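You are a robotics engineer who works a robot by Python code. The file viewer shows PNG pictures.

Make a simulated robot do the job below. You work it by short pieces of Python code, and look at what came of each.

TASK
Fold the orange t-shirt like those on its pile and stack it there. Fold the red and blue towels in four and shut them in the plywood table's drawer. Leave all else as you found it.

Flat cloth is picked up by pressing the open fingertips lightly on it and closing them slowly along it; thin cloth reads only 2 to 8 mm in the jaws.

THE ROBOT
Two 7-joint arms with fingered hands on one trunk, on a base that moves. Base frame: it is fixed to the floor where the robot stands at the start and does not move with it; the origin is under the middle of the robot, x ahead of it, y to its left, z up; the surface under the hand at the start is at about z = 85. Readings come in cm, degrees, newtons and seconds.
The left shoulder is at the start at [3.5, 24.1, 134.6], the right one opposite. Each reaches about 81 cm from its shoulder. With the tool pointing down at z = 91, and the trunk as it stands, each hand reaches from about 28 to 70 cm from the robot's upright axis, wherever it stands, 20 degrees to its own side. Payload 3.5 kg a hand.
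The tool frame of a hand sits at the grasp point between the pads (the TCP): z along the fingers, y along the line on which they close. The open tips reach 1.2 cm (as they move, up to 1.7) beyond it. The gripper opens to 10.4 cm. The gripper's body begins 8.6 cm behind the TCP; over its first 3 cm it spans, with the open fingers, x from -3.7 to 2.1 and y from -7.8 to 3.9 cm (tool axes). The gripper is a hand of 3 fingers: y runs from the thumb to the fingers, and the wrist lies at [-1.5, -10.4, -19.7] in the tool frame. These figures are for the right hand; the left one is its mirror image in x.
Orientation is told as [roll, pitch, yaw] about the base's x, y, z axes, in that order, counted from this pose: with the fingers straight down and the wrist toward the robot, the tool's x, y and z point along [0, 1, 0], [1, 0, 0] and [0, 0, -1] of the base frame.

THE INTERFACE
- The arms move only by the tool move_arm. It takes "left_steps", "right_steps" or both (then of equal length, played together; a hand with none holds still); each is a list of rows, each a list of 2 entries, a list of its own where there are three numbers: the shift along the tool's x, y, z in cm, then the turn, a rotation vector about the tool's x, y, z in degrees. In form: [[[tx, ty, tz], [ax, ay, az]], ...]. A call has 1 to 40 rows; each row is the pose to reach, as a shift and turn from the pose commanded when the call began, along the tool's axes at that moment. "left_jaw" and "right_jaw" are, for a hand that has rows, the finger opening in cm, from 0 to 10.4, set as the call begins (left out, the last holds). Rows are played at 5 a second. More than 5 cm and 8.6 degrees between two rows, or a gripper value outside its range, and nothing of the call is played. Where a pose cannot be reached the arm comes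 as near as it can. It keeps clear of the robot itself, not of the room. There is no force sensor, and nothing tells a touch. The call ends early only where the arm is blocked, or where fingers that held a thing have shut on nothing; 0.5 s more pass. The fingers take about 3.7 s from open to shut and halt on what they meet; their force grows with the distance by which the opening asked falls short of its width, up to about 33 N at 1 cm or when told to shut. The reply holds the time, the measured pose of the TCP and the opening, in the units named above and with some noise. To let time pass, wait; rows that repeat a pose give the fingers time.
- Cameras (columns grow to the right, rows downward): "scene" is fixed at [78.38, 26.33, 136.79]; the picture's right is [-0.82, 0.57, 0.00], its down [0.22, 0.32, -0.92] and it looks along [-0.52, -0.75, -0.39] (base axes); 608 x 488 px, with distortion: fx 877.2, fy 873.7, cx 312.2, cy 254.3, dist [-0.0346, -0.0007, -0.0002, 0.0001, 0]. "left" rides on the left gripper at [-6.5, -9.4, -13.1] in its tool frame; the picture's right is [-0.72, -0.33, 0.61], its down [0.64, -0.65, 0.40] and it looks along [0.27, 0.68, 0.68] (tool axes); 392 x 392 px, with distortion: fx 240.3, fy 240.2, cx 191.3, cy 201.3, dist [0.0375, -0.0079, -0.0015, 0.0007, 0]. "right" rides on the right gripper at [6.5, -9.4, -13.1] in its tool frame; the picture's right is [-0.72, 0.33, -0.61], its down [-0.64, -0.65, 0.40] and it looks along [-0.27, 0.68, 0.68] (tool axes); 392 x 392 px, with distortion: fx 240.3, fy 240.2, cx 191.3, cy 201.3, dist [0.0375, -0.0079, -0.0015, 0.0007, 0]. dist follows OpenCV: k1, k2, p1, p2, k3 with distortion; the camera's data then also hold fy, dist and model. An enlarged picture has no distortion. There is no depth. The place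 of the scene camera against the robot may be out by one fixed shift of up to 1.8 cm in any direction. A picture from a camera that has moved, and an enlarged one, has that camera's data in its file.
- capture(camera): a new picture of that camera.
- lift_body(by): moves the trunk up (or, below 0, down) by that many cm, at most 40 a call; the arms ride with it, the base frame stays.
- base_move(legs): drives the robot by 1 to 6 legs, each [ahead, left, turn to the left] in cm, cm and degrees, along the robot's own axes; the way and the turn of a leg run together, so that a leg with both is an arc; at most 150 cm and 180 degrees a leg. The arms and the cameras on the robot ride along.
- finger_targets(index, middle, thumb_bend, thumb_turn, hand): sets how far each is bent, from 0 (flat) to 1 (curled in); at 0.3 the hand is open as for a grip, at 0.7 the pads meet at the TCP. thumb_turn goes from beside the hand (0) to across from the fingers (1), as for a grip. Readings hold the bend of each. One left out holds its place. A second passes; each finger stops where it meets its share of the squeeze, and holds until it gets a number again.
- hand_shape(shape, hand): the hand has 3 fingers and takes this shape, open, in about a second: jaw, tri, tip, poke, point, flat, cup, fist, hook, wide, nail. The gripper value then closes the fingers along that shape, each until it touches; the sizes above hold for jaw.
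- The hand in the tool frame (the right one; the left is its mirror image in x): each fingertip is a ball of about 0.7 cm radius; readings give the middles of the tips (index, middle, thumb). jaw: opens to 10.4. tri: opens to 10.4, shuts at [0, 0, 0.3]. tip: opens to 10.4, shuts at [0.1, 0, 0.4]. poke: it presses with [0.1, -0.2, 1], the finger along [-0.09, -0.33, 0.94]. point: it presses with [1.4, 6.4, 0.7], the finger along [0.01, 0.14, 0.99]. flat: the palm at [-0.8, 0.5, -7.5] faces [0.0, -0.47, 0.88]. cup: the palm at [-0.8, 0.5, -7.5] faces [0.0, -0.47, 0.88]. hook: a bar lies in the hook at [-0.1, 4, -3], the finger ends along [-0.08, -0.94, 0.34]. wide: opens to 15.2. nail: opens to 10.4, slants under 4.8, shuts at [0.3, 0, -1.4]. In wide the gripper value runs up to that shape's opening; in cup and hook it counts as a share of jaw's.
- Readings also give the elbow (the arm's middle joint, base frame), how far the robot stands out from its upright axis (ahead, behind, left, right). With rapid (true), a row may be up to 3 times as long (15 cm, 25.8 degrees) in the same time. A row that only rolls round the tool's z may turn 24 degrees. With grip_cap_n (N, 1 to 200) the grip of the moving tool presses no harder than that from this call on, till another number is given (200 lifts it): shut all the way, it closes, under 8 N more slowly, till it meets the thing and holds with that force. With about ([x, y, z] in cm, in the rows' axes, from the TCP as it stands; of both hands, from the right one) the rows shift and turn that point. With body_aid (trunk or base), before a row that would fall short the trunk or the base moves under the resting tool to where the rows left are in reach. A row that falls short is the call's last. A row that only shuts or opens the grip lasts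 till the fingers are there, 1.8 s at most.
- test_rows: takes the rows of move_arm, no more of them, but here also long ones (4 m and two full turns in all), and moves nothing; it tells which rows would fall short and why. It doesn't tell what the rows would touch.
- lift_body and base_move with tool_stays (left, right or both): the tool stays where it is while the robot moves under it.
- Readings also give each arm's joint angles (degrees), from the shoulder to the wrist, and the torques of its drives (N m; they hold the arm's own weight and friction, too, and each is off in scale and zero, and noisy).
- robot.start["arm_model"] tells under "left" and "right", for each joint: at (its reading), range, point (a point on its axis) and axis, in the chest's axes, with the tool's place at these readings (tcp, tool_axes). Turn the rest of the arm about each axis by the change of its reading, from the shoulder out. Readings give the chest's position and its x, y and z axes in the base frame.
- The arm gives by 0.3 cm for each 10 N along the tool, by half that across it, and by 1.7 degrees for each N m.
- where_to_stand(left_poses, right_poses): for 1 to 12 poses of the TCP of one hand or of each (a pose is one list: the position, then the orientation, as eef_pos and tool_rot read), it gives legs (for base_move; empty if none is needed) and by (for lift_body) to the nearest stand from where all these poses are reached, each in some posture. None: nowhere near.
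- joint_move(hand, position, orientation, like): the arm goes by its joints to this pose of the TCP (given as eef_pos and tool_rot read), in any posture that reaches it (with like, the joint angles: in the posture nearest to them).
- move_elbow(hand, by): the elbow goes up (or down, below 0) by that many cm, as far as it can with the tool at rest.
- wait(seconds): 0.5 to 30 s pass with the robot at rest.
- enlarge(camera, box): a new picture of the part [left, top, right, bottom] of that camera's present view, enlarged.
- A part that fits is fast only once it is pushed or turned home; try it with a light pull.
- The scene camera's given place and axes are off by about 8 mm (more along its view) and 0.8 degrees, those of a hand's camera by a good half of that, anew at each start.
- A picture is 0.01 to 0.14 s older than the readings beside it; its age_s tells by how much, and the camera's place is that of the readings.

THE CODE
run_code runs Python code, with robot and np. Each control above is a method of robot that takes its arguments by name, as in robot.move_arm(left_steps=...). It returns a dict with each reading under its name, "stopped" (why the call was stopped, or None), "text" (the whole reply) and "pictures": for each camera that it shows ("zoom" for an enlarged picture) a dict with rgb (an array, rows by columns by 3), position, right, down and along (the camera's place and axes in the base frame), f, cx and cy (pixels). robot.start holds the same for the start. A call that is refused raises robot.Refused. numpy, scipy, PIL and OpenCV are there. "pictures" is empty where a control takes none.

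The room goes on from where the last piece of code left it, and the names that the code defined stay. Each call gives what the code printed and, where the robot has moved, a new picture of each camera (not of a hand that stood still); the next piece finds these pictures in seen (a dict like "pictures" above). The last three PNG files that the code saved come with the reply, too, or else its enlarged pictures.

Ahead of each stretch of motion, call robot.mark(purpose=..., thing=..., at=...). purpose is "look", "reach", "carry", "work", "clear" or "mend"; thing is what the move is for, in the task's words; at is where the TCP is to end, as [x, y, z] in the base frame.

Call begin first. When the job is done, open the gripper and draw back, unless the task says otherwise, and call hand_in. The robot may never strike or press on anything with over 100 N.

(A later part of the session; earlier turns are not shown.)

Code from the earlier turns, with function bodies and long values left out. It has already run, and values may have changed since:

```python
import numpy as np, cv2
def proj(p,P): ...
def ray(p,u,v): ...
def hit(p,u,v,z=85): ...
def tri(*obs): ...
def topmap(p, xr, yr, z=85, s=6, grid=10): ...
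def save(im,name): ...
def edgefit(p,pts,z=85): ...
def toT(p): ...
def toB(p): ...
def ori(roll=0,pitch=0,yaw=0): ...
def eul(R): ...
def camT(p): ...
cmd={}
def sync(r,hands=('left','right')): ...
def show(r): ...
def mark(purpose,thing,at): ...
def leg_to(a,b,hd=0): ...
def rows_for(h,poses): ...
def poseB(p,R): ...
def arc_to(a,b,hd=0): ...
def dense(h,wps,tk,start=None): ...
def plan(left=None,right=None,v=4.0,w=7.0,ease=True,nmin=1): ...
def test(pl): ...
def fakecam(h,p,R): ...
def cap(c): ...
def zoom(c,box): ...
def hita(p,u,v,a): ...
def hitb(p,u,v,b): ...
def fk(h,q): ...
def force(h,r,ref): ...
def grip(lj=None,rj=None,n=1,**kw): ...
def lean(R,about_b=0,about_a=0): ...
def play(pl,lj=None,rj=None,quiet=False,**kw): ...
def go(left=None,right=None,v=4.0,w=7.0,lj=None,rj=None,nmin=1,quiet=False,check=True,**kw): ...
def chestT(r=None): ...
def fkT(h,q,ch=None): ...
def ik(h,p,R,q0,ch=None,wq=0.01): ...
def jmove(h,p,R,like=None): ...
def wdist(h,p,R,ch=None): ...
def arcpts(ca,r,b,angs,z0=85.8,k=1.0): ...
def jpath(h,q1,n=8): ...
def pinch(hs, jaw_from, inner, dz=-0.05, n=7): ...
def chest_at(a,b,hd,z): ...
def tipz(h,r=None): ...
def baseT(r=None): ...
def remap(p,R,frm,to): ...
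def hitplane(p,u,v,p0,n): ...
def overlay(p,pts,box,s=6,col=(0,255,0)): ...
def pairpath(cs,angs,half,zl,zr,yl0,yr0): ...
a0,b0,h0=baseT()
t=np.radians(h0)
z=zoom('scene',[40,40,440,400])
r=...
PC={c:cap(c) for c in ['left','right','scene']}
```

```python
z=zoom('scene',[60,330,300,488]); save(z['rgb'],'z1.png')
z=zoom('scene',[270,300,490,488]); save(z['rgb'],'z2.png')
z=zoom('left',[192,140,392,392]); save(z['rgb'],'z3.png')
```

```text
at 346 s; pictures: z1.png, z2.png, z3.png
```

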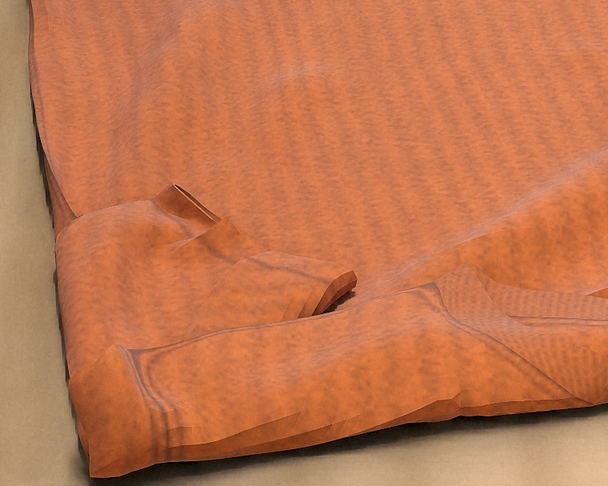

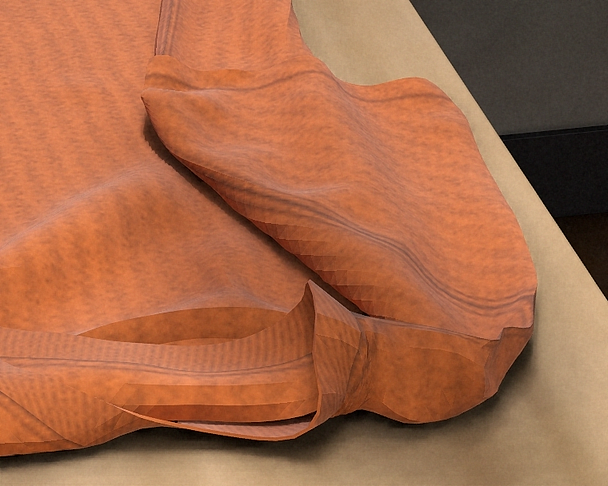

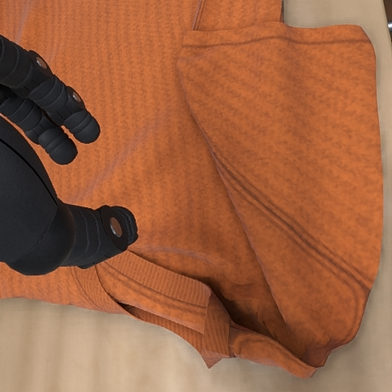

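```python
z=zoom('right',[40,0,220,150]); save(z['rgb'],'z1.png')
z=zoom('left',[100,270,330,392]); save(z['rgb'],'z2.png')
z=zoom('scene',[50,215,400,330]); save(z['rgb'],'z3.png')
```

```text
at 346 s; pictures: z1.png, z2.png, z3.png
```

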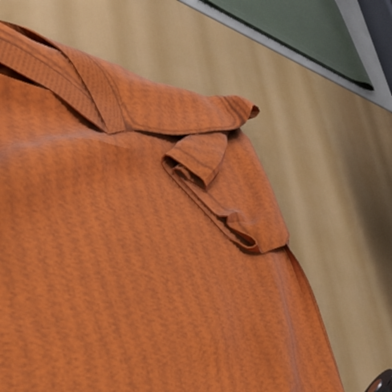

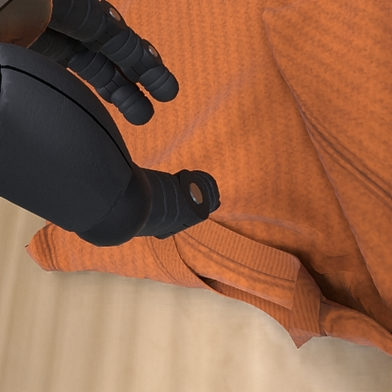

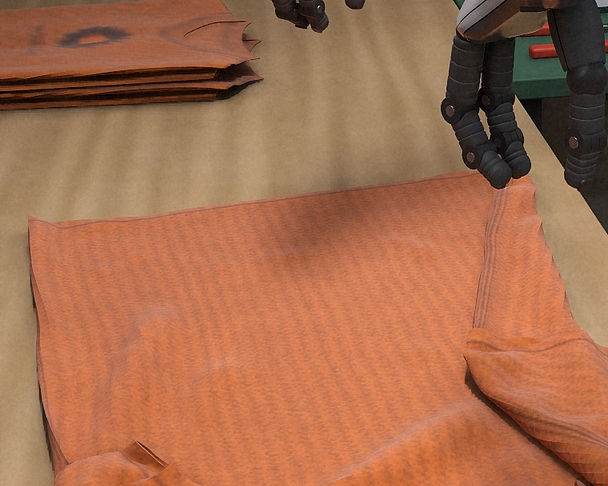

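```python
mark('mend','orange t-shirt',(55.5,-17.6,86.4))
r0=go(left=[(np.array([53,-18.5,96.]),ori(0,2,-20)),(np.array([55.5,-17.4,90.5]),ori(0,0,-8))],lj=3.4,v=3.5,quiet=True)
zz=zoom('left',[60,150,300,390]); save(zz['rgb'],'z1.png')
zs=zoom('scene',[120,370,360,488]); save(zs['rgb'],'z2.png')
```

```text
at 348 s; pictures: scene, left, z1.png, z2.png
```

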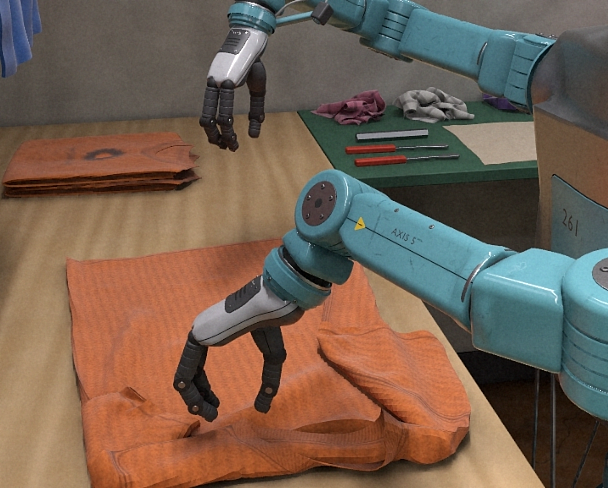

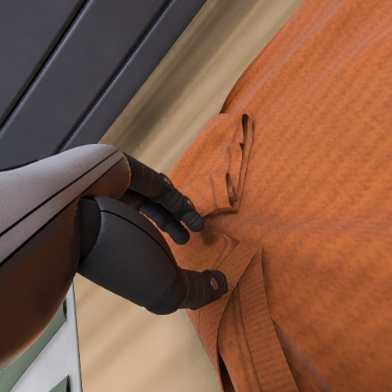

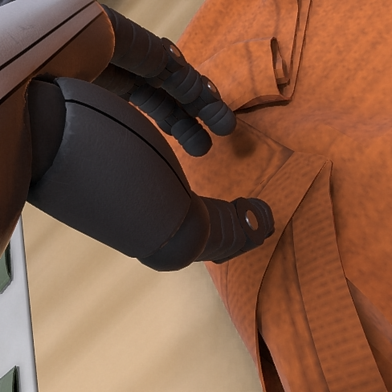

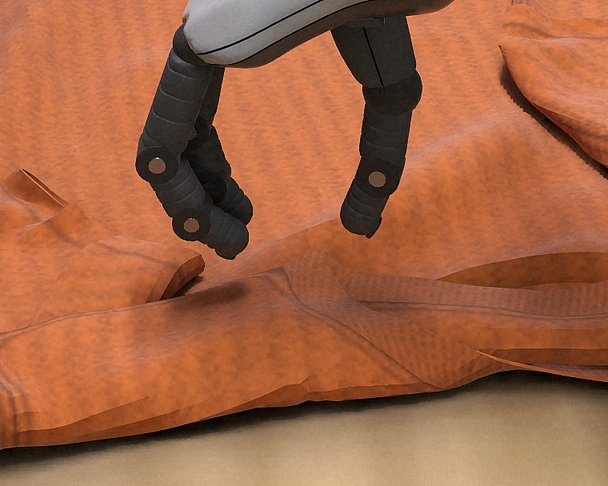

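```python
r=go(left=[(np.array([55.5,-17.0,86.35]),ori(0,0,-3))],v=1.5,quiet=True)
print(force('left',r,r0)[0],tipz('left'))
r=pinch(['left'],0,{'left':0}); print(r['left_fingertips'])
mark('mend','orange t-shirt',(55.5,-2.5,88))
r=go(left=[(np.array([55.5,-15.5,89.]),None),(np.array([55.5,-11,92.5]),ori(5,0,-3))],v=2,quiet=True)
zs=zoom('scene',[60,330,480,488]); save(zs['rgb'],'z2.png')
```

```text
[-1.9  1.7  5.8] [[57.79, -17.93, 86.04], [57.99, -16.19, 86.12], [53.05, -16.99, 86.23]]
left T [ 55.56 -17.09  86.55] rot [ 0.  -0.1 -2.8] gap 0.0 elbow [ 31.   9. 108.] q [88.9, 28.2, -88.1, 99.8, 44.7, -72.8, 69.4]
right T [ 49.97 -58.15 105.98] rot [ 0.1  4.7 44.7] gap 3.63 elbow [ 23. -80. 116.] q [111.6, 73.8, -77.5, 106.2, 102.4, -78.7, -4.5]
t 353.1 base T [ -1.3 -29.5] 5.1 chest [  5.6 -29.  113.8] bow 10.8 travel [-23.2, 52.3] out [63.0, 24.0, 42.0, 59.0] stopped None
[[-0.63, 0.65, 0.36], [0.98, 0.54, 0.39], [-0.05, -0.88, 0.35]]
at 356 s; pictures: scene, left, z2.png
```

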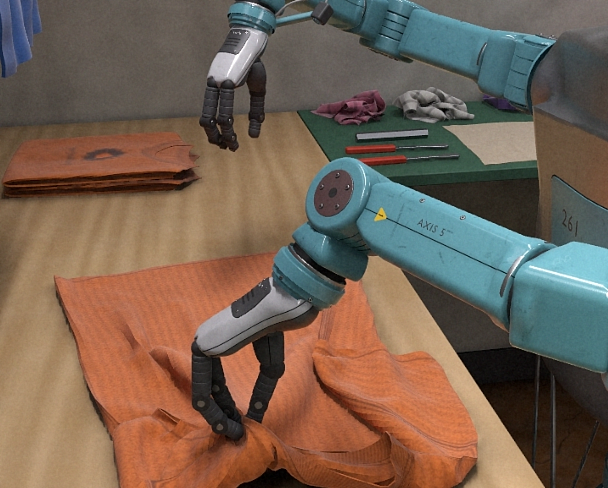

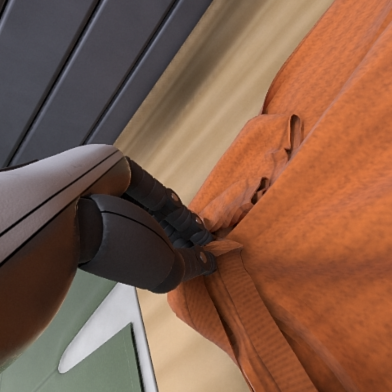

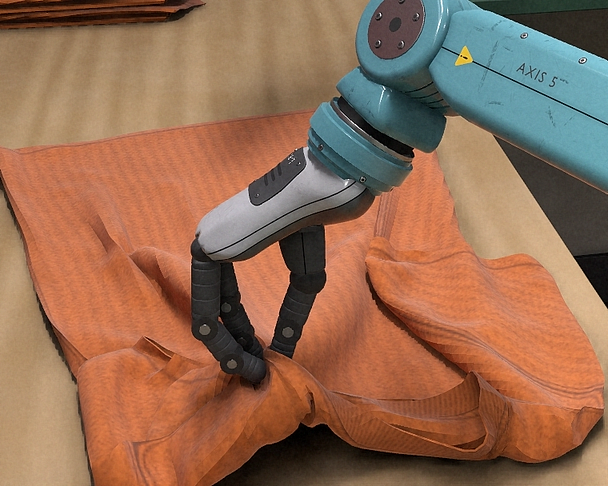

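```python
mark('mend','orange t-shirt',(46,-14,98))
r=go(left=[(np.array([55.5,-13,88.6]),ori(0,0,-3))],v=2,quiet=True)
r=grip(lj=4,n=2,quiet=True)
r=go(left=[(np.array([55,-13,93.]),None),(np.array([44,-11,99.]),ori(0,8,-35))],v=3,quiet=True)
PD={c:cap(c) for c in ['left','right','scene']}
save(topmap(PD['left'],(20,85),(-50,10),z=86,s=10,grid=5),'tl.png')
save(topmap(PD['right'],(20,85),(-70,10),z=86,s=10,grid=5),'tr.png')
zs=zoom('scene',[60,330,480,488]); save(zs['rgb'],'z2.png')
```

```text
at 362 s; pictures: scene, left, tl.png, tr.png, z2.png
```

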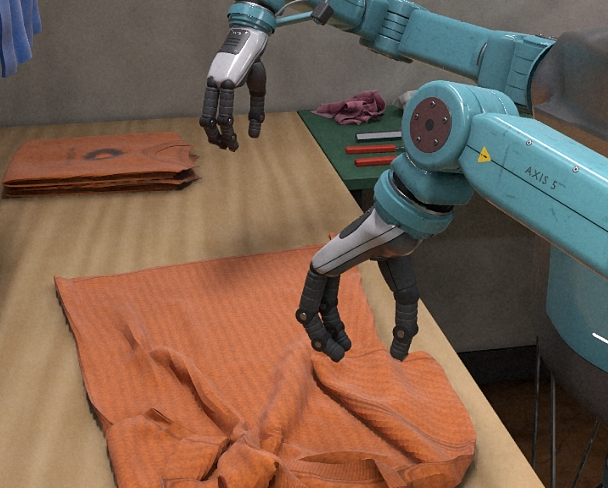

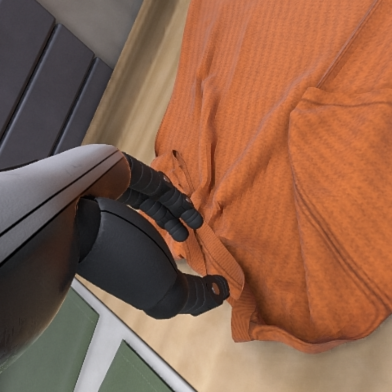

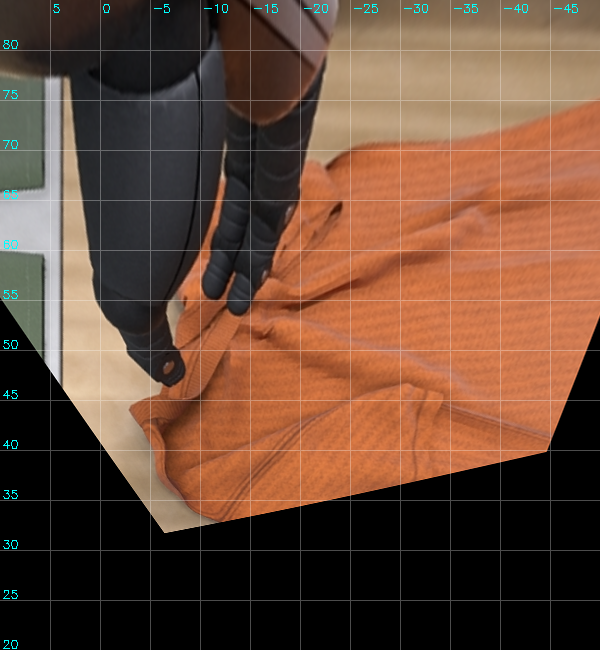

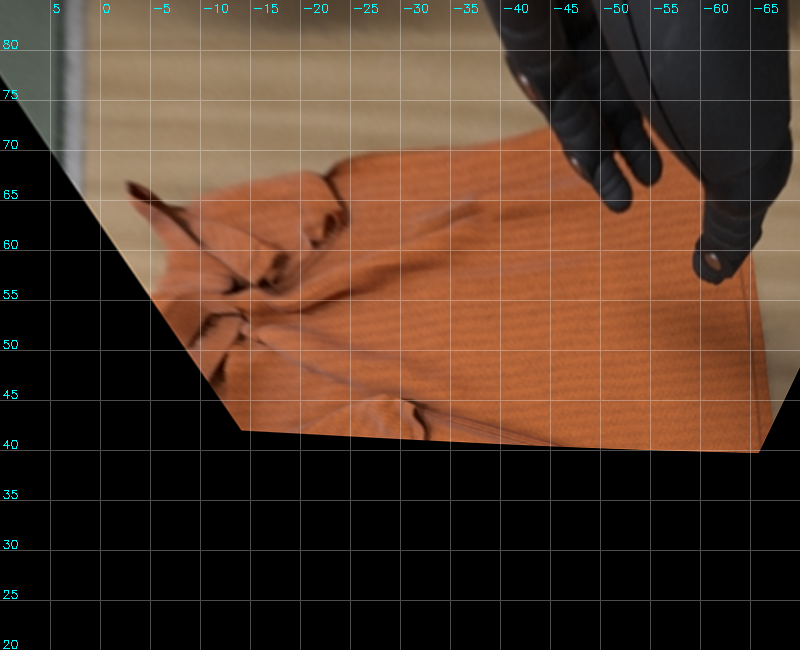

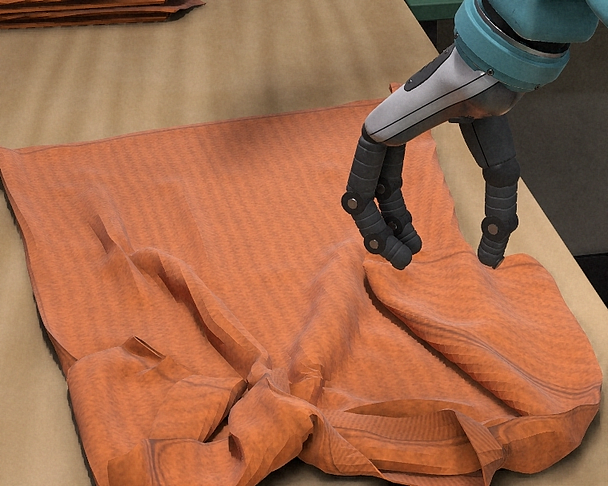

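```python
zl=zoom('left',[150,190,330,370]); save(zl['rgb'],'z1.png')
zs=zoom('scene',[200,388,440,488]); save(zs['rgb'],'z2.png')
zr=zoom('right',[0,0,160,130]); save(zr['rgb'],'z3.png')
```

```text
at 362 s; pictures: z1.png, z2.png, z3.png
```

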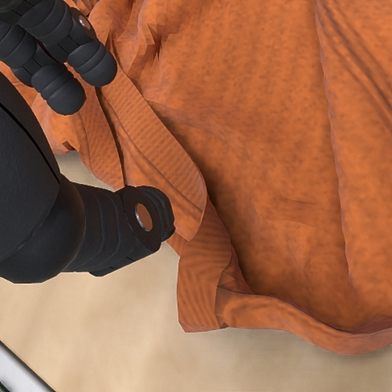

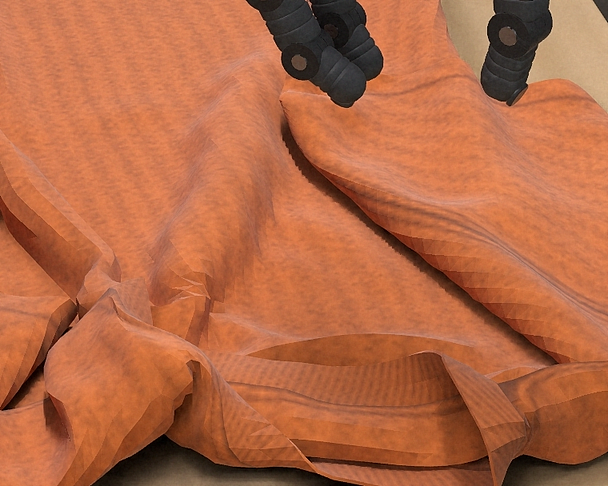

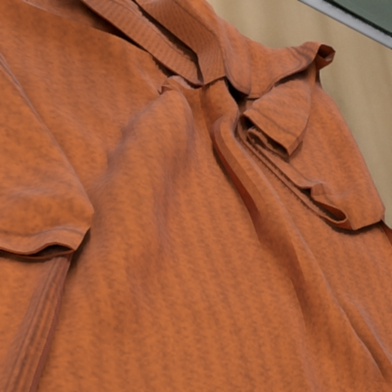

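```python
print(tri((zl,207,192),(zs,440,352)))
print(tri((zl,183,331),(zs,490,478)))
# far collar tip from left & right hand cameras
for z in (86,86.5,87,87.5,88):
    print(z,'L',np.round(hit(zl,108,60,z),1),'R',np.round(hit(zr,203,84,z),1), '| band mid L',np.round(hit(zl,165,125,z),1), 'R', np.round(hit(zr,160,38,z),1))
```

```text
(array([43.60180483, -9.19808713, 87.65397865]), [1.04, 1.04])
(array([43.16910717, -2.79854307, 86.74097192]), [0.72, 0.72])
86 L [ 54.3 -14.4  86. ] R [ 53.8 -14.   86. ] | band mid L [ 48.9 -11.9  86. ] R [ 51.2 -10.9  86. ]
86.5 L [ 54.  -14.4  86.5] R [ 53.6 -14.7  86.5] | band mid L [ 48.6 -11.9  86.5] R [ 51.  -11.6  86.5]
87 L [ 53.6 -14.4  87. ] R [ 53.4 -15.3  87. ] | band mid L [ 48.4 -11.9  87. ] R [ 50.9 -12.3  87. ]
87.5 L [ 53.2 -14.3  87.5] R [ 53.2 -16.   87.5] | band mid L [ 48.1 -11.9  87.5] R [ 50.7 -13.1  87.5]
88 L [ 52.8 -14.3  88. ] R [ 53.  -16.7  88. ] | band mid L [ 47.8 -11.9  88. ] R [ 50.5 -13.8  88. ]
at 362 s; pictures: none, as the robot has not moved
```

```python
mark('mend','orange t-shirt',(48.6,-10.3,87.2))
r0=go(left=[(np.array([48.6,-10.3,91.]),ori(0,0,-100))],right=[(np.array([53,-60.5,90.]),ori(0,0,8))],lj=4.4,rj=9.5,v=3.5,w=8,quiet=True)
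r=go(left=[(np.array([48.6,-10.3,87.15]),None)],right=[(np.array([53,-60.5,86.1]),None)],v=1.5,quiet=True)
for h in ('left','right'): print(h, force(h,r,r0)[0], tipz(h))
zl=zoom('left',[110,150,330,370]); save(zl['rgb'],'z1.png')
zs=zoom('scene',[200,368,440,488]); save(zs['rgb'],'z2.png')
```

```text
left [-0.5 -0.3  0.6] [[47.48, -13.15, 86.78], [49.12, -13.43, 86.83], [49.07, -7.53, 86.89]]
right [1.4 0.7 2.9] [[58.18, -59.24, 85.86], [58.56, -60.85, 85.93], [47.65, -61.36, 85.91]]
at 366 s; pictures: scene, right, left, z1.png, z2.png
```

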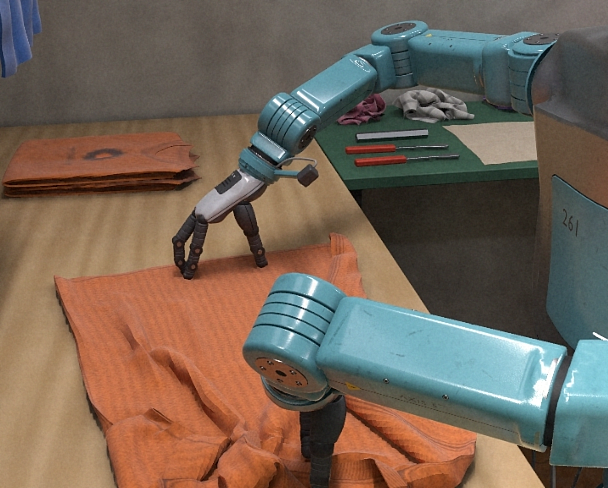

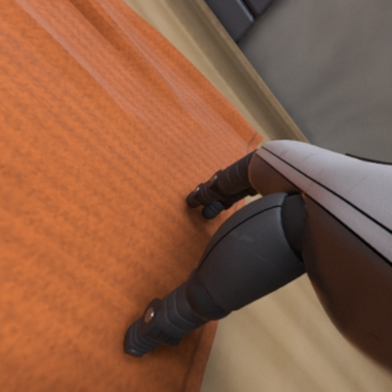

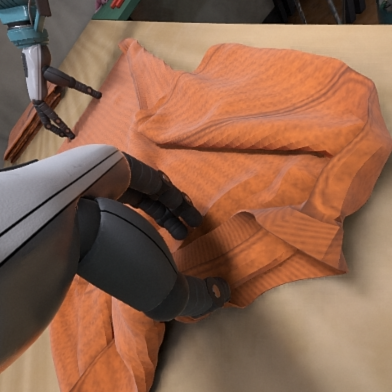

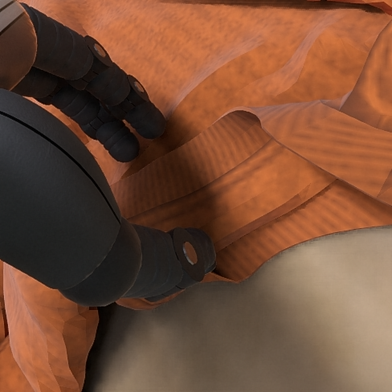

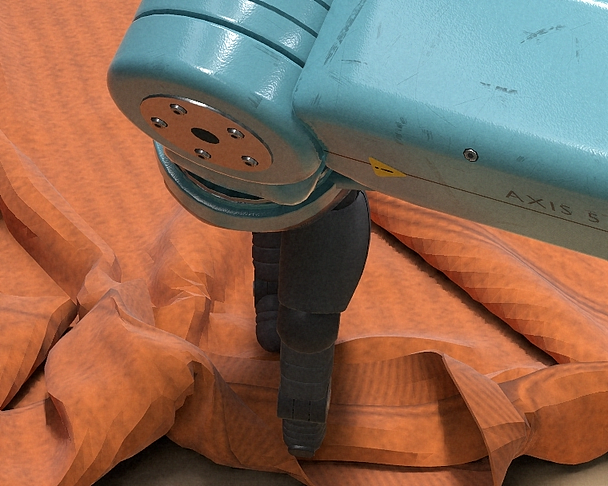

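```python
r=pinch(['left'],1.5,{'left':-1},dz=0.1); print(r['left_fingertips'])
pL=cmd['left'][0]
mark('mend','orange t-shirt',(53,-82,86.1))
r=go(left=[(np.array([49,-9,90.5]),ori(0,-5,-98)),(np.array([49,-11,92.]),ori(0,-5,-95)),(np.array([49,-17,91.]),ori(0,-5,-92))],
     right=[(np.array([53,-64,86.1]),None),(np.array([53,-72,86.1]),None),(np.array([53,-81,86.1]),None)],v=1.8,quiet=True)
for h in ('left','right'): print(h, force(h,r,r0)[0], r[h+'_fingertips'])
zs=zoom('scene',[50,200,480,488]); save(zs['rgb'],'z2.png')
```

```text
left T [48.68 -9.71 87.34] rot [   0.    -0.1 -100. ] gap 0.0 elbow [ 28.  14. 107.] q [83.4, 39.5, -74.5, 82.6, 110.2, -76.8, -67.8]
right T [ 53.04 -60.54  86.22] rot [-0.1 -0.4  8.1] gap 9.61 elbow [ 22. -81. 112.] q [91.0, 77.8, -93.8, 116.4, 54.1, -51.0, 49.1]
t 368.0 base T [ -1.3 -29.5] 5.2 chest [  5.6 -29.  113.8] bow 10.9 travel [-23.2, 52.3] out [61.0, 24.0, 48.0, 59.0] stopped None
[[-0.59, 0.3, 0.36], [1.16, 0.07, 0.53], [0.03, -0.94, 0.42]]
left [-0.5 -0.9 -0.1] [[-0.68, 0.09, 0.5], [1.12, -0.25, 0.29], [0.14, -0.42, 0.35]]
right [4.9 4.5 2.5] [[0.59, 5.36, 0.31], [-1.13, 5.45, 0.35], [0.08, -5.13, 0.34]]
at 373 s; pictures: scene, right, left, z2.png
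```

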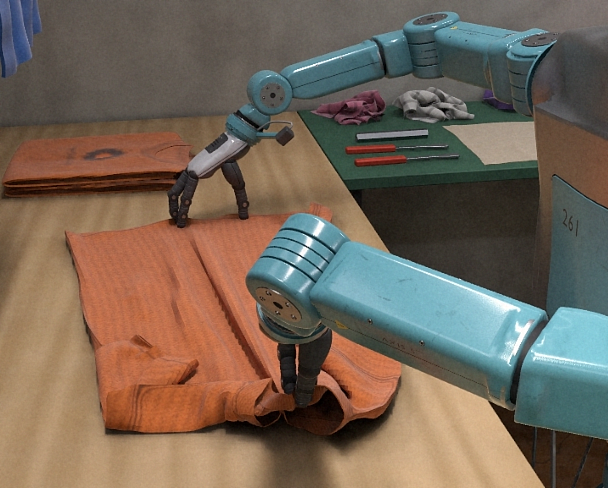

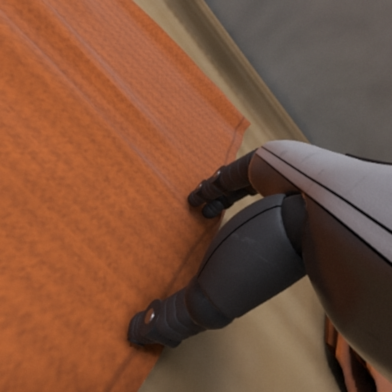

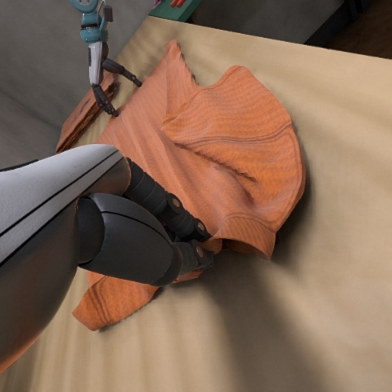

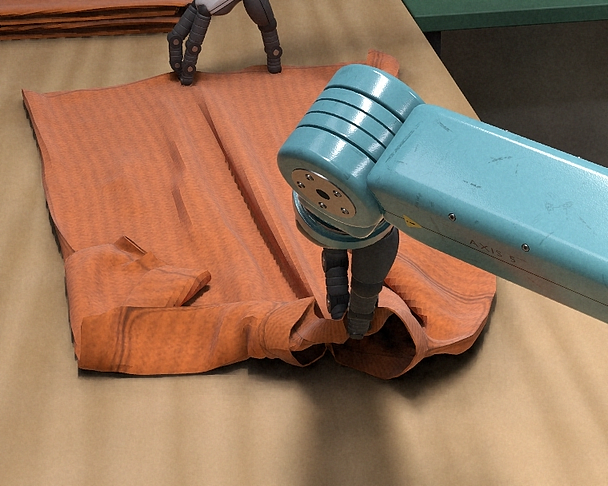

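```python
mark('mend','orange t-shirt',(38,-18,98))
r=go(left=[(np.array([49,-15.5,88.3]),ori(0,0,-92))],right=[(np.array([53,-80,89.5]),None)],v=1.6,quiet=True)
r=grip(lj=4,n=2,quiet=True)
r=go(left=[(np.array([49,-15,93.]),None),(np.array([39,-17,99.]),ori(0,8,-75))],right=[(np.array([54,-68,95.]),ori(0,0,20)),(np.array([60,-33,98.]),ori(0,0,55))],v=4,rj=4,quiet=True)
PD={c:cap(c) for c in ['left','right','scene']}
save(topmap(PD['left'],(20,80),(-90,-5),z=85.8,s=9,grid=5),'tl.png')
save(topmap(PD['right'],(40,80),(-50,-5),z=86,s=14,grid=5),'tr.png')
save(topmap(PD['scene'],(20,80),(-90,-5),z=85.8,s=9,grid=5),'ts.png')
```

```text
at 379 s; pictures: scene, right, left, tl.png, tr.png, ts.png
```

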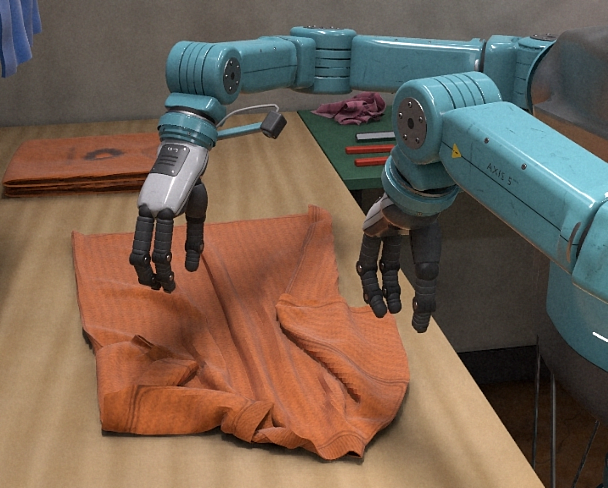

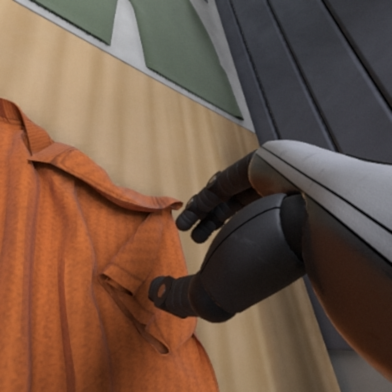

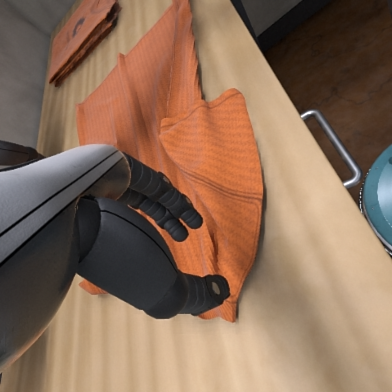

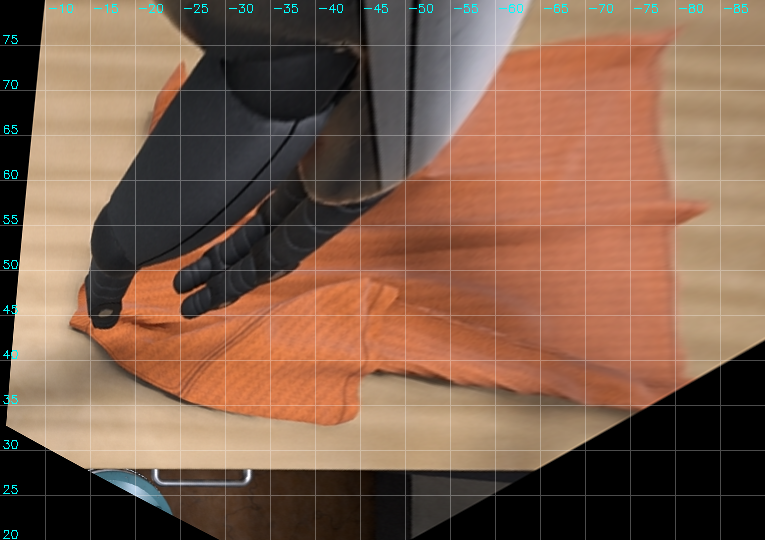

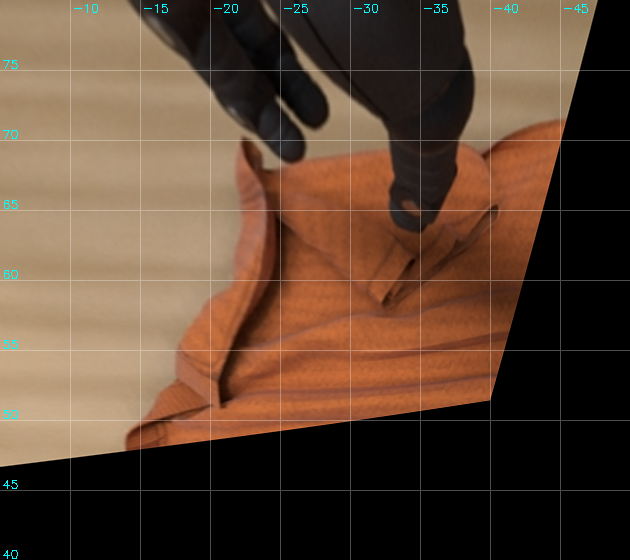

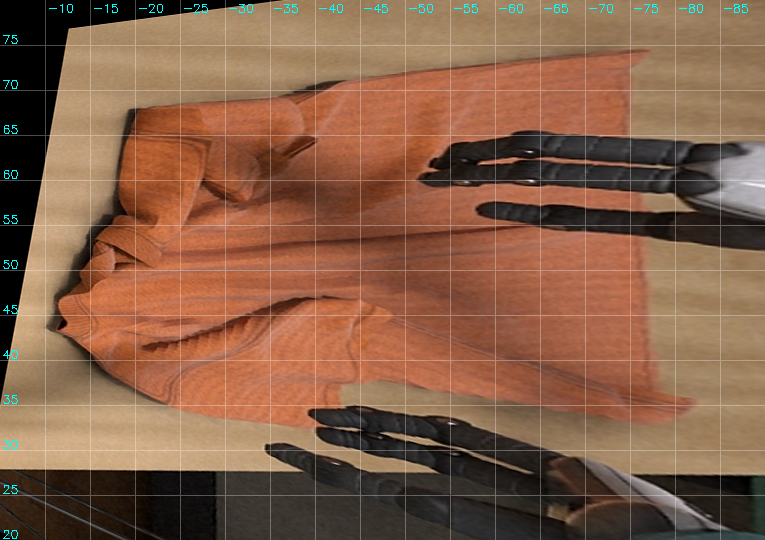

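```python
mark('mend','orange t-shirt',(62,-24.8,87.9))
r0=go(left=[(np.array([38.4,-21.3,90.]),ori(0,0,-40))],right=[(np.array([61.5,-24.8,91.5]),ori(0,-3,80))],lj=3.4,rj=5,v=3,quiet=True)
r=go(left=[(np.array([38.4,-21.3,86.2]),None)],right=[(np.array([61.5,-24.8,87.8]),None)],v=1.5,quiet=True)
for h in ('left','right'): print(h, force(h,r,r0)[0], tipz(h))
zl=zoom('left',[110,150,330,370]); save(zl['rgb'],'z1.png')
zr=zoom('right',[62,150,282,370]); save(zr['rgb'],'z2.png')
```

```text
left [ 4.  -2.2 -0.2] [[40.0, -23.47, 85.96], [40.94, -22.15, 86.02], [36.55, -19.92, 86.03]]
right [-0.2 -0.4  0.3] [[61.55, -21.59, 87.6], [63.16, -21.96, 87.61], [60.92, -28.2, 87.34]]
at 382 s; pictures: scene, right, left, z1.png, z2.png
```

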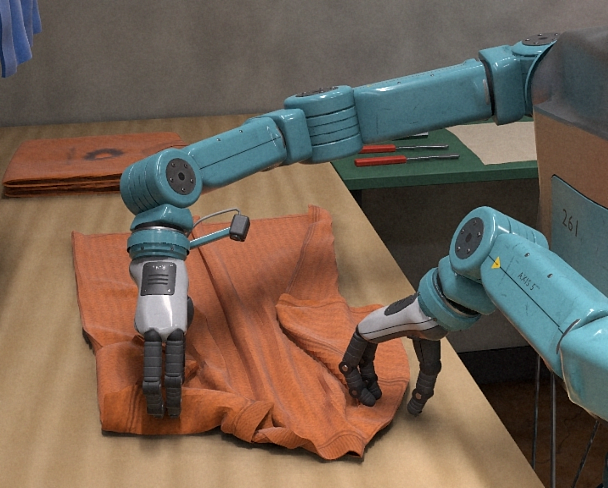

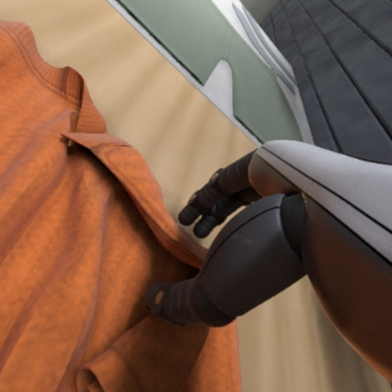

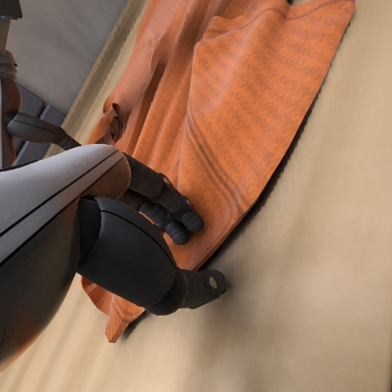

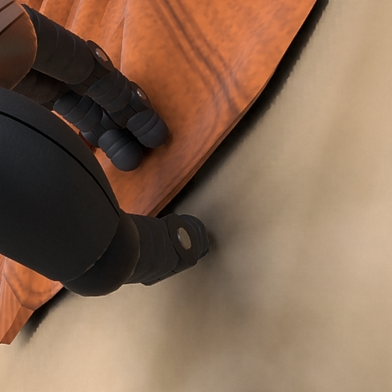

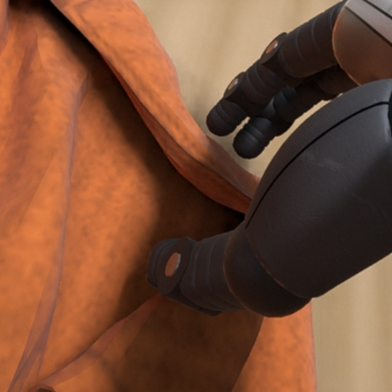

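```python
r=pinch(['left','right'],1.6,{'left':1,'right':0},dz=0.0)
for h in ('left','right'): print(h, r[h+'_fingertips'])
mark('mend','orange t-shirt',(67.5,-18,88.5))
r=go(left=[(np.array([37.5,-20.5,89.5]),ori(0,4,-40)),(np.array([33.3,-18.5,89.]),ori(0,10,-45))],right=[(np.array([63,-22,90.5]),ori(0,-10,70)),(np.array([67.3,-18,89.]),ori(0,-18,55))],v=1.6,quiet=True)
for h in ('left','right'): print(h, force(h,r,r0)[0], r[h+'_fingertips'])
zs=zoom('scene',[50,200,480,488]); save(zs['rgb'],'z2.png')
```

```text
left T [ 39.1  -21.98  86.44] rot [  0.2  -0.3 -40.2] gap 0.0 elbow [ 28.  14. 106.] q [85.3, 38.1, -90.2, 131.6, 45.0, -66.8, 53.8]
right T [ 61.49 -24.94  87.82] rot [ 0.  -3.2 80.1] gap 0.12 elbow [ 40. -54. 108.] q [89.3, 13.8, -79.9, 54.9, 102.3, -57.4, -42.2]
t 383.4 base T [ -1.3 -29.5] 5.1 chest [  5.6 -29.1 113.8] bow 10.9 travel [-23.2, 52.3] out [67.0, 24.0, 46.0, 36.0] stopped None
left [[-0.62, 0.81, 0.44], [1.11, 0.47, 0.5], [0.03, -0.45, 0.44]]
right [[0.58, 0.27, 0.39], [-1.12, 0.76, 0.45], [0.13, -1.2, 0.3]]
left [ 1.2  0.  -0.9] [[-0.85, 0.14, 0.37], [1.15, -0.06, 0.33], [0.06, 0.17, -0.26]]
right [-0.5  0.3 -1.1] [[0.54, 0.07, 0.3], [-1.13, 0.0, 0.31], [0.02, -0.98, 0.42]]
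at 387 s; pictures: scene, right, left, z2.png
```

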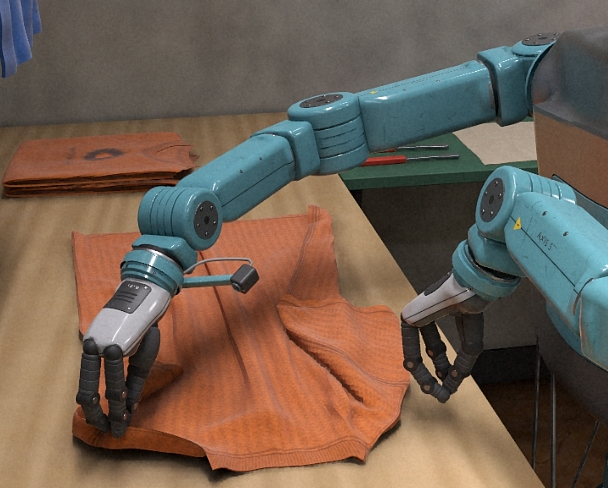

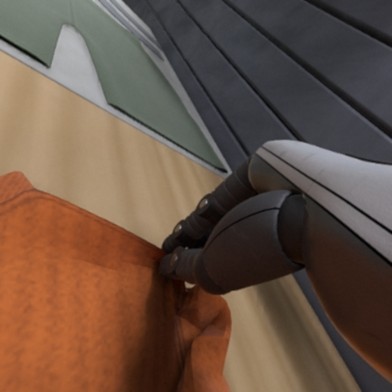

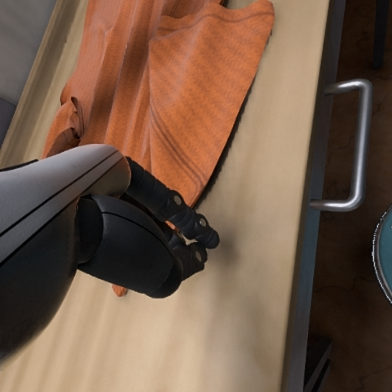

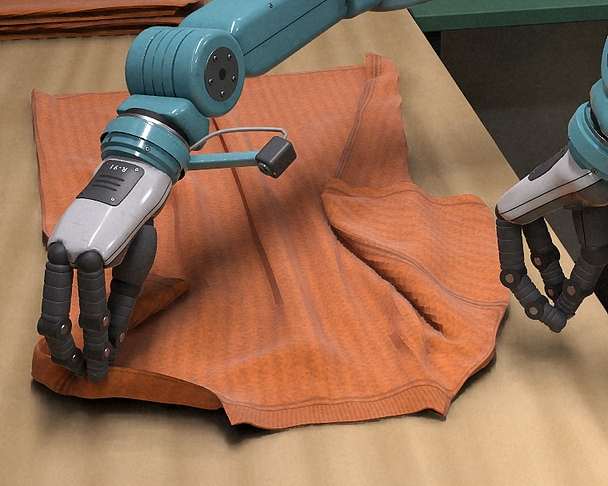

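```python
r=go(right=[(np.array([67.5,-16.3,87.2]),ori(-5,-18,55))],v=1.5,quiet=True)
r=grip(lj=3.5,rj=3.0,n=2,quiet=True)
mark('reach','orange t-shirt',(36,-38,99))
r=go(left=[(np.array([34,-20,93.]),ori(0,10,-45)),(np.array([37,-30,101.]),ori(0,10,-50))],right=[(np.array([67,-15.5,92.]),ori(0,-18,55)),(np.array([50,-66,101.]),ori(0,5,60))],v=4,quiet=True)
PD={c:cap(c) for c in ['left','right','scene']}
save(topmap(PD['left'],(20,80),(-90,-5),z=85.5,s=9,grid=5),'tl.png')
save(topmap(PD['right'],(20,80),(-90,-5),z=85.5,s=9,grid=5),'tr.png')
save(topmap(PD['scene'],(20,80),(-90,-5),z=85.5,s=9,grid=5),'ts.png')
```

```text
at 393 s; pictures: scene, right, left, tl.png, tr.png, ts.png
```

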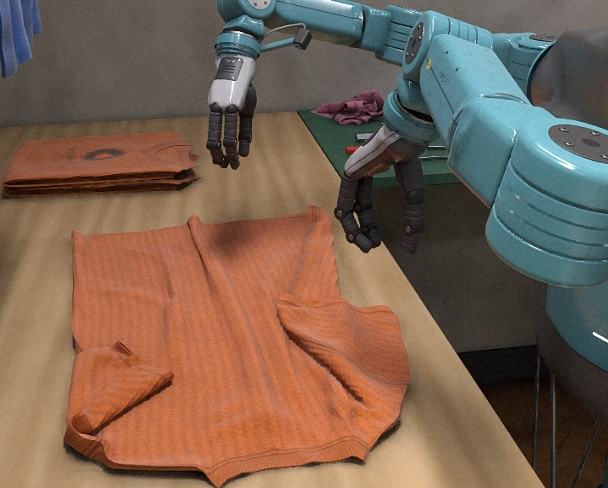

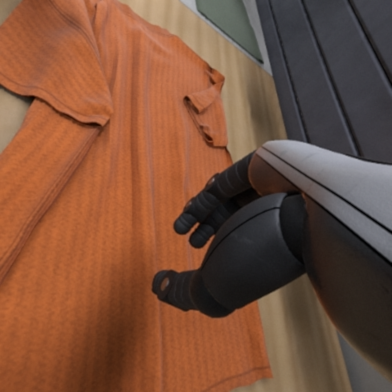

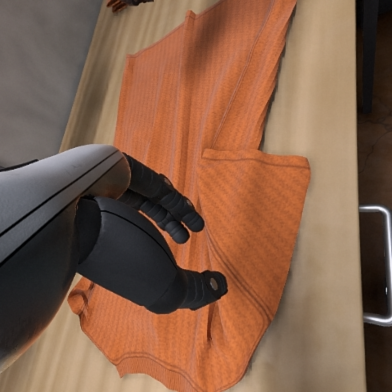

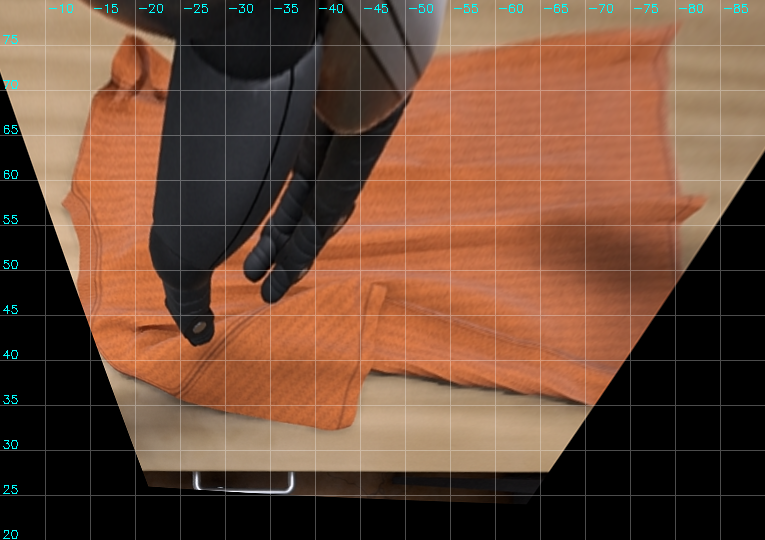

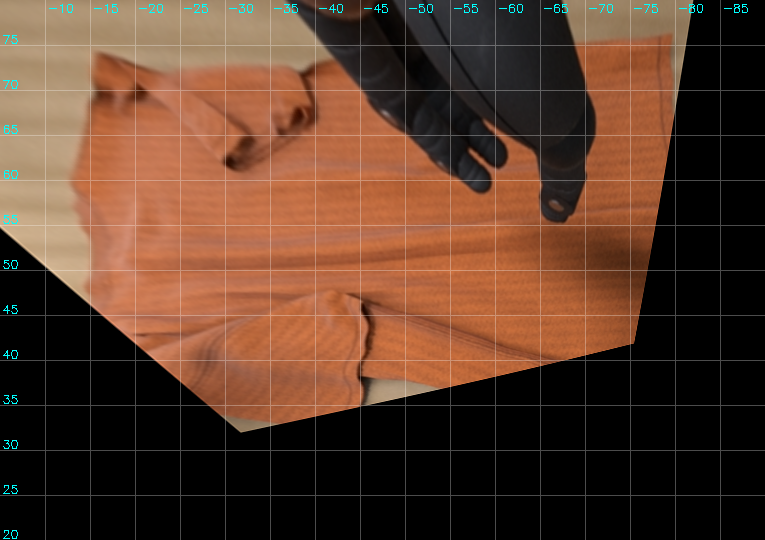

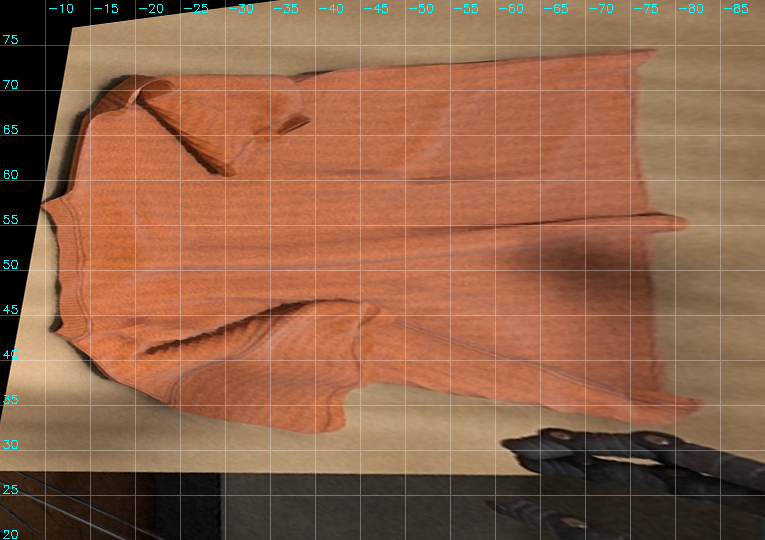

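```python
zs=zoom('scene',[270,185,360,275]); save(zs['rgb'],'z0.png')
mark('reach','orange t-shirt',(34,-39.5,86.2))
r0=go(left=[(np.array([34.1,-39.5,90.]),ori(0,0,-100))],right=[(np.array([36,-77,93.]),ori(0,0,85))],lj=3.2,rj=3.2,v=3.5,w=8,quiet=True)
zr=zoom('right',[22,120,282,380]); save(zr['rgb'],'z2.png')
save(topmap(cap('right'),(25,50),(-90,-55),z=85.5,s=18,grid=5),'tr.png')
```

```text
at 395 s; pictures: scene, right, left, z0.png, z2.png, tr.png
```

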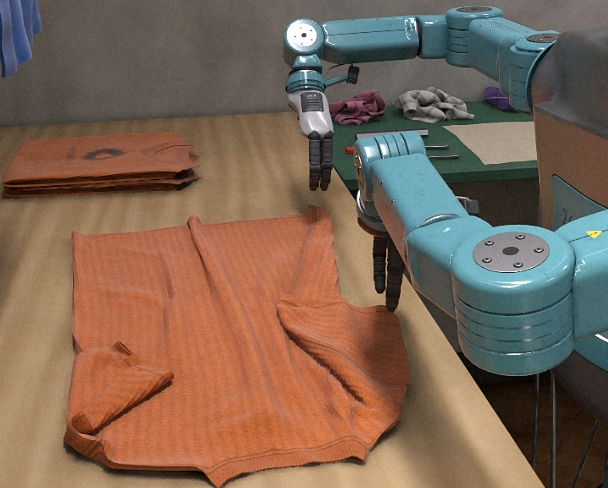

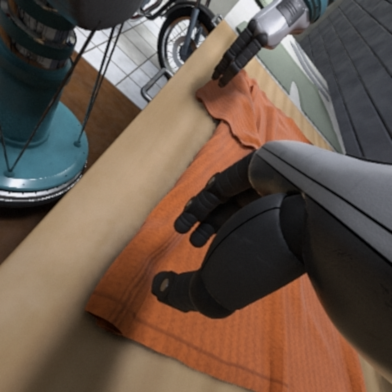

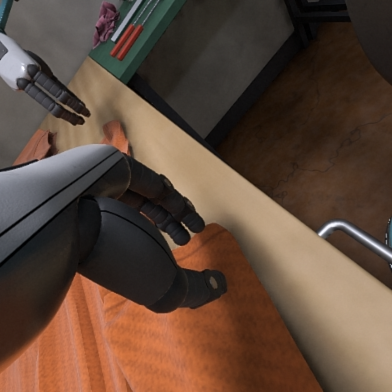

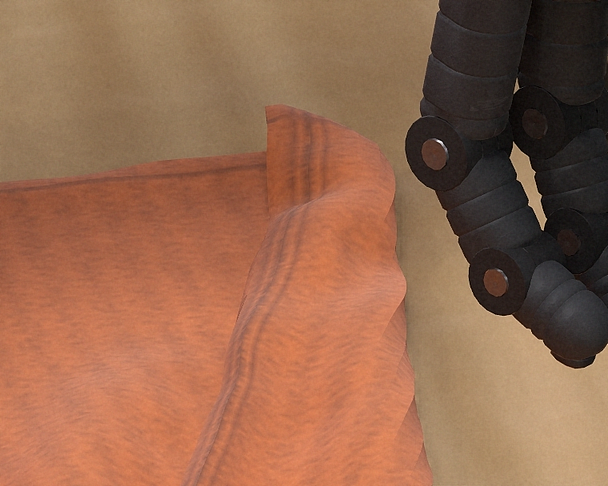

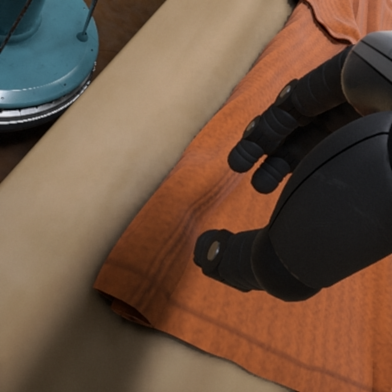

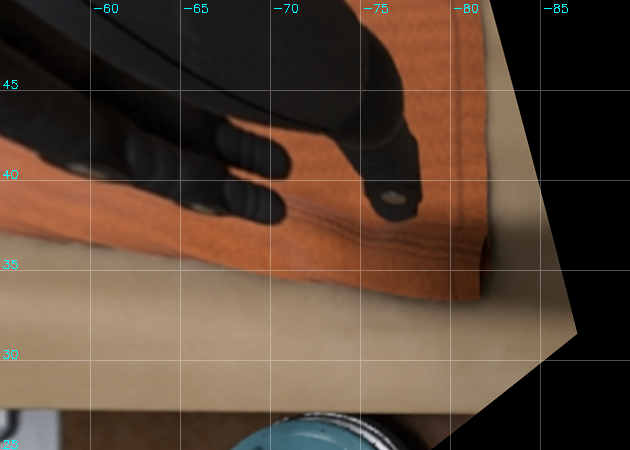

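```python
r=go(left=[(np.array([34.1,-39.5,88.]),None),(np.array([34.1,-39.5,86.15]),None)],right=[(np.array([35.9,-78.8,89.]),ori(0,0,88)),(np.array([35.9,-78.8,86.5]),None)],v=1.6,quiet=True)
for h in ('left','right'): print(h, force(h,r,r0)[0], tipz(h))
r=pinch(['left','right'],0,{'left':0,'right':0},dz=0.0)
pL=cmd['left'][0]; pR=cmd['right'][0]
mark('work','orange t-shirt',(33,-79,89))
r=go(left=[(pL+[1.5,0.7,3.2],None)],right=[(pR+[-2.5,0,2.3],None)],v=1.5,quiet=True)
for h in ('left','right'): print(h, r[h+'_fingertips'])
zs=zoom('scene',[200,170,480,420]); save(zs['rgb'],'z2.png')
```

```text
left [0.2 0.7 2.8] [[33.14, -41.92, 85.9], [34.79, -42.16, 85.9], [34.5, -37.36, 86.0]]
right [ 1.3  0.9 -1.1] [[35.24, -76.48, 86.09], [37.05, -76.65, 86.1], [35.73, -81.3, 86.25]]
left T [ 34.09 -39.62  86.31] rot [  0.4  -0.2 -99.9] gap 0.0 elbow [ 34.  -2. 105.] q [84.8, 6.3, -88.0, 101.9, 81.6, -56.8, -12.5]
right T [ 35.84 -78.88  86.62] rot [-0.1  0.2 87.9] gap 0.0 elbow [ 11. -83. 113.] q [91.6, 99.1, -96.0, 86.9, 129.6, -81.1, -103.2]
t 400.3 base T [ -1.3 -29.5] 5.1 chest [  5.6 -29.  113.8] bow 10.8 travel [-23.2, 52.3] out [45.0, 24.0, 31.0, 69.0] stopped None
left [[-0.61, -0.33, 0.25], [1.05, 0.39, 0.43], [0.27, -0.62, 0.26]]
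right [[0.69, 0.35, 0.45], [-0.95, 0.13, 0.33], [0.09, -1.02, 0.44]]
at 402 s; pictures: scene, right, left, z2.png
```

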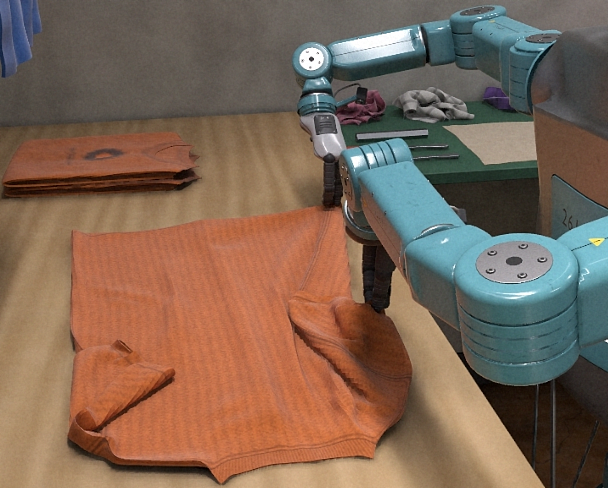

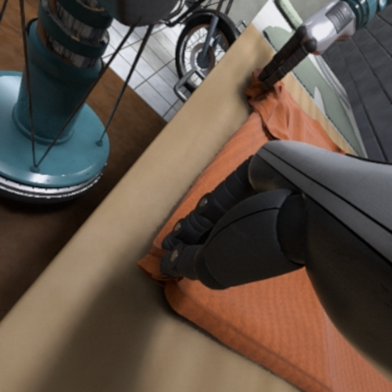

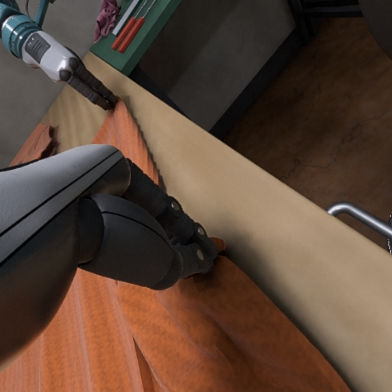

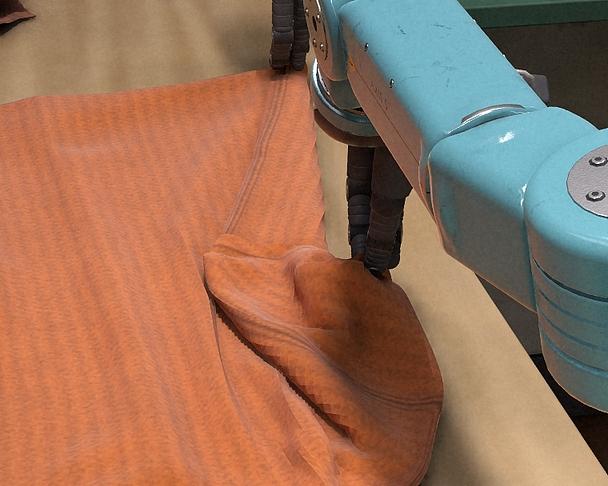

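```python
zr=zoom('right',[110,200,250,340]); save(zr['rgb'],'z1.png')
zs=zoom('scene',[290,180,370,250]); save(zs['rgb'],'z2.png')
save(topmap(cap('scene'),(20,80),(-90,-5),z=85.5,s=9,grid=5),'ts.png')
```

```text
at 402 s; pictures: z1.png, z2.png, ts.png
```

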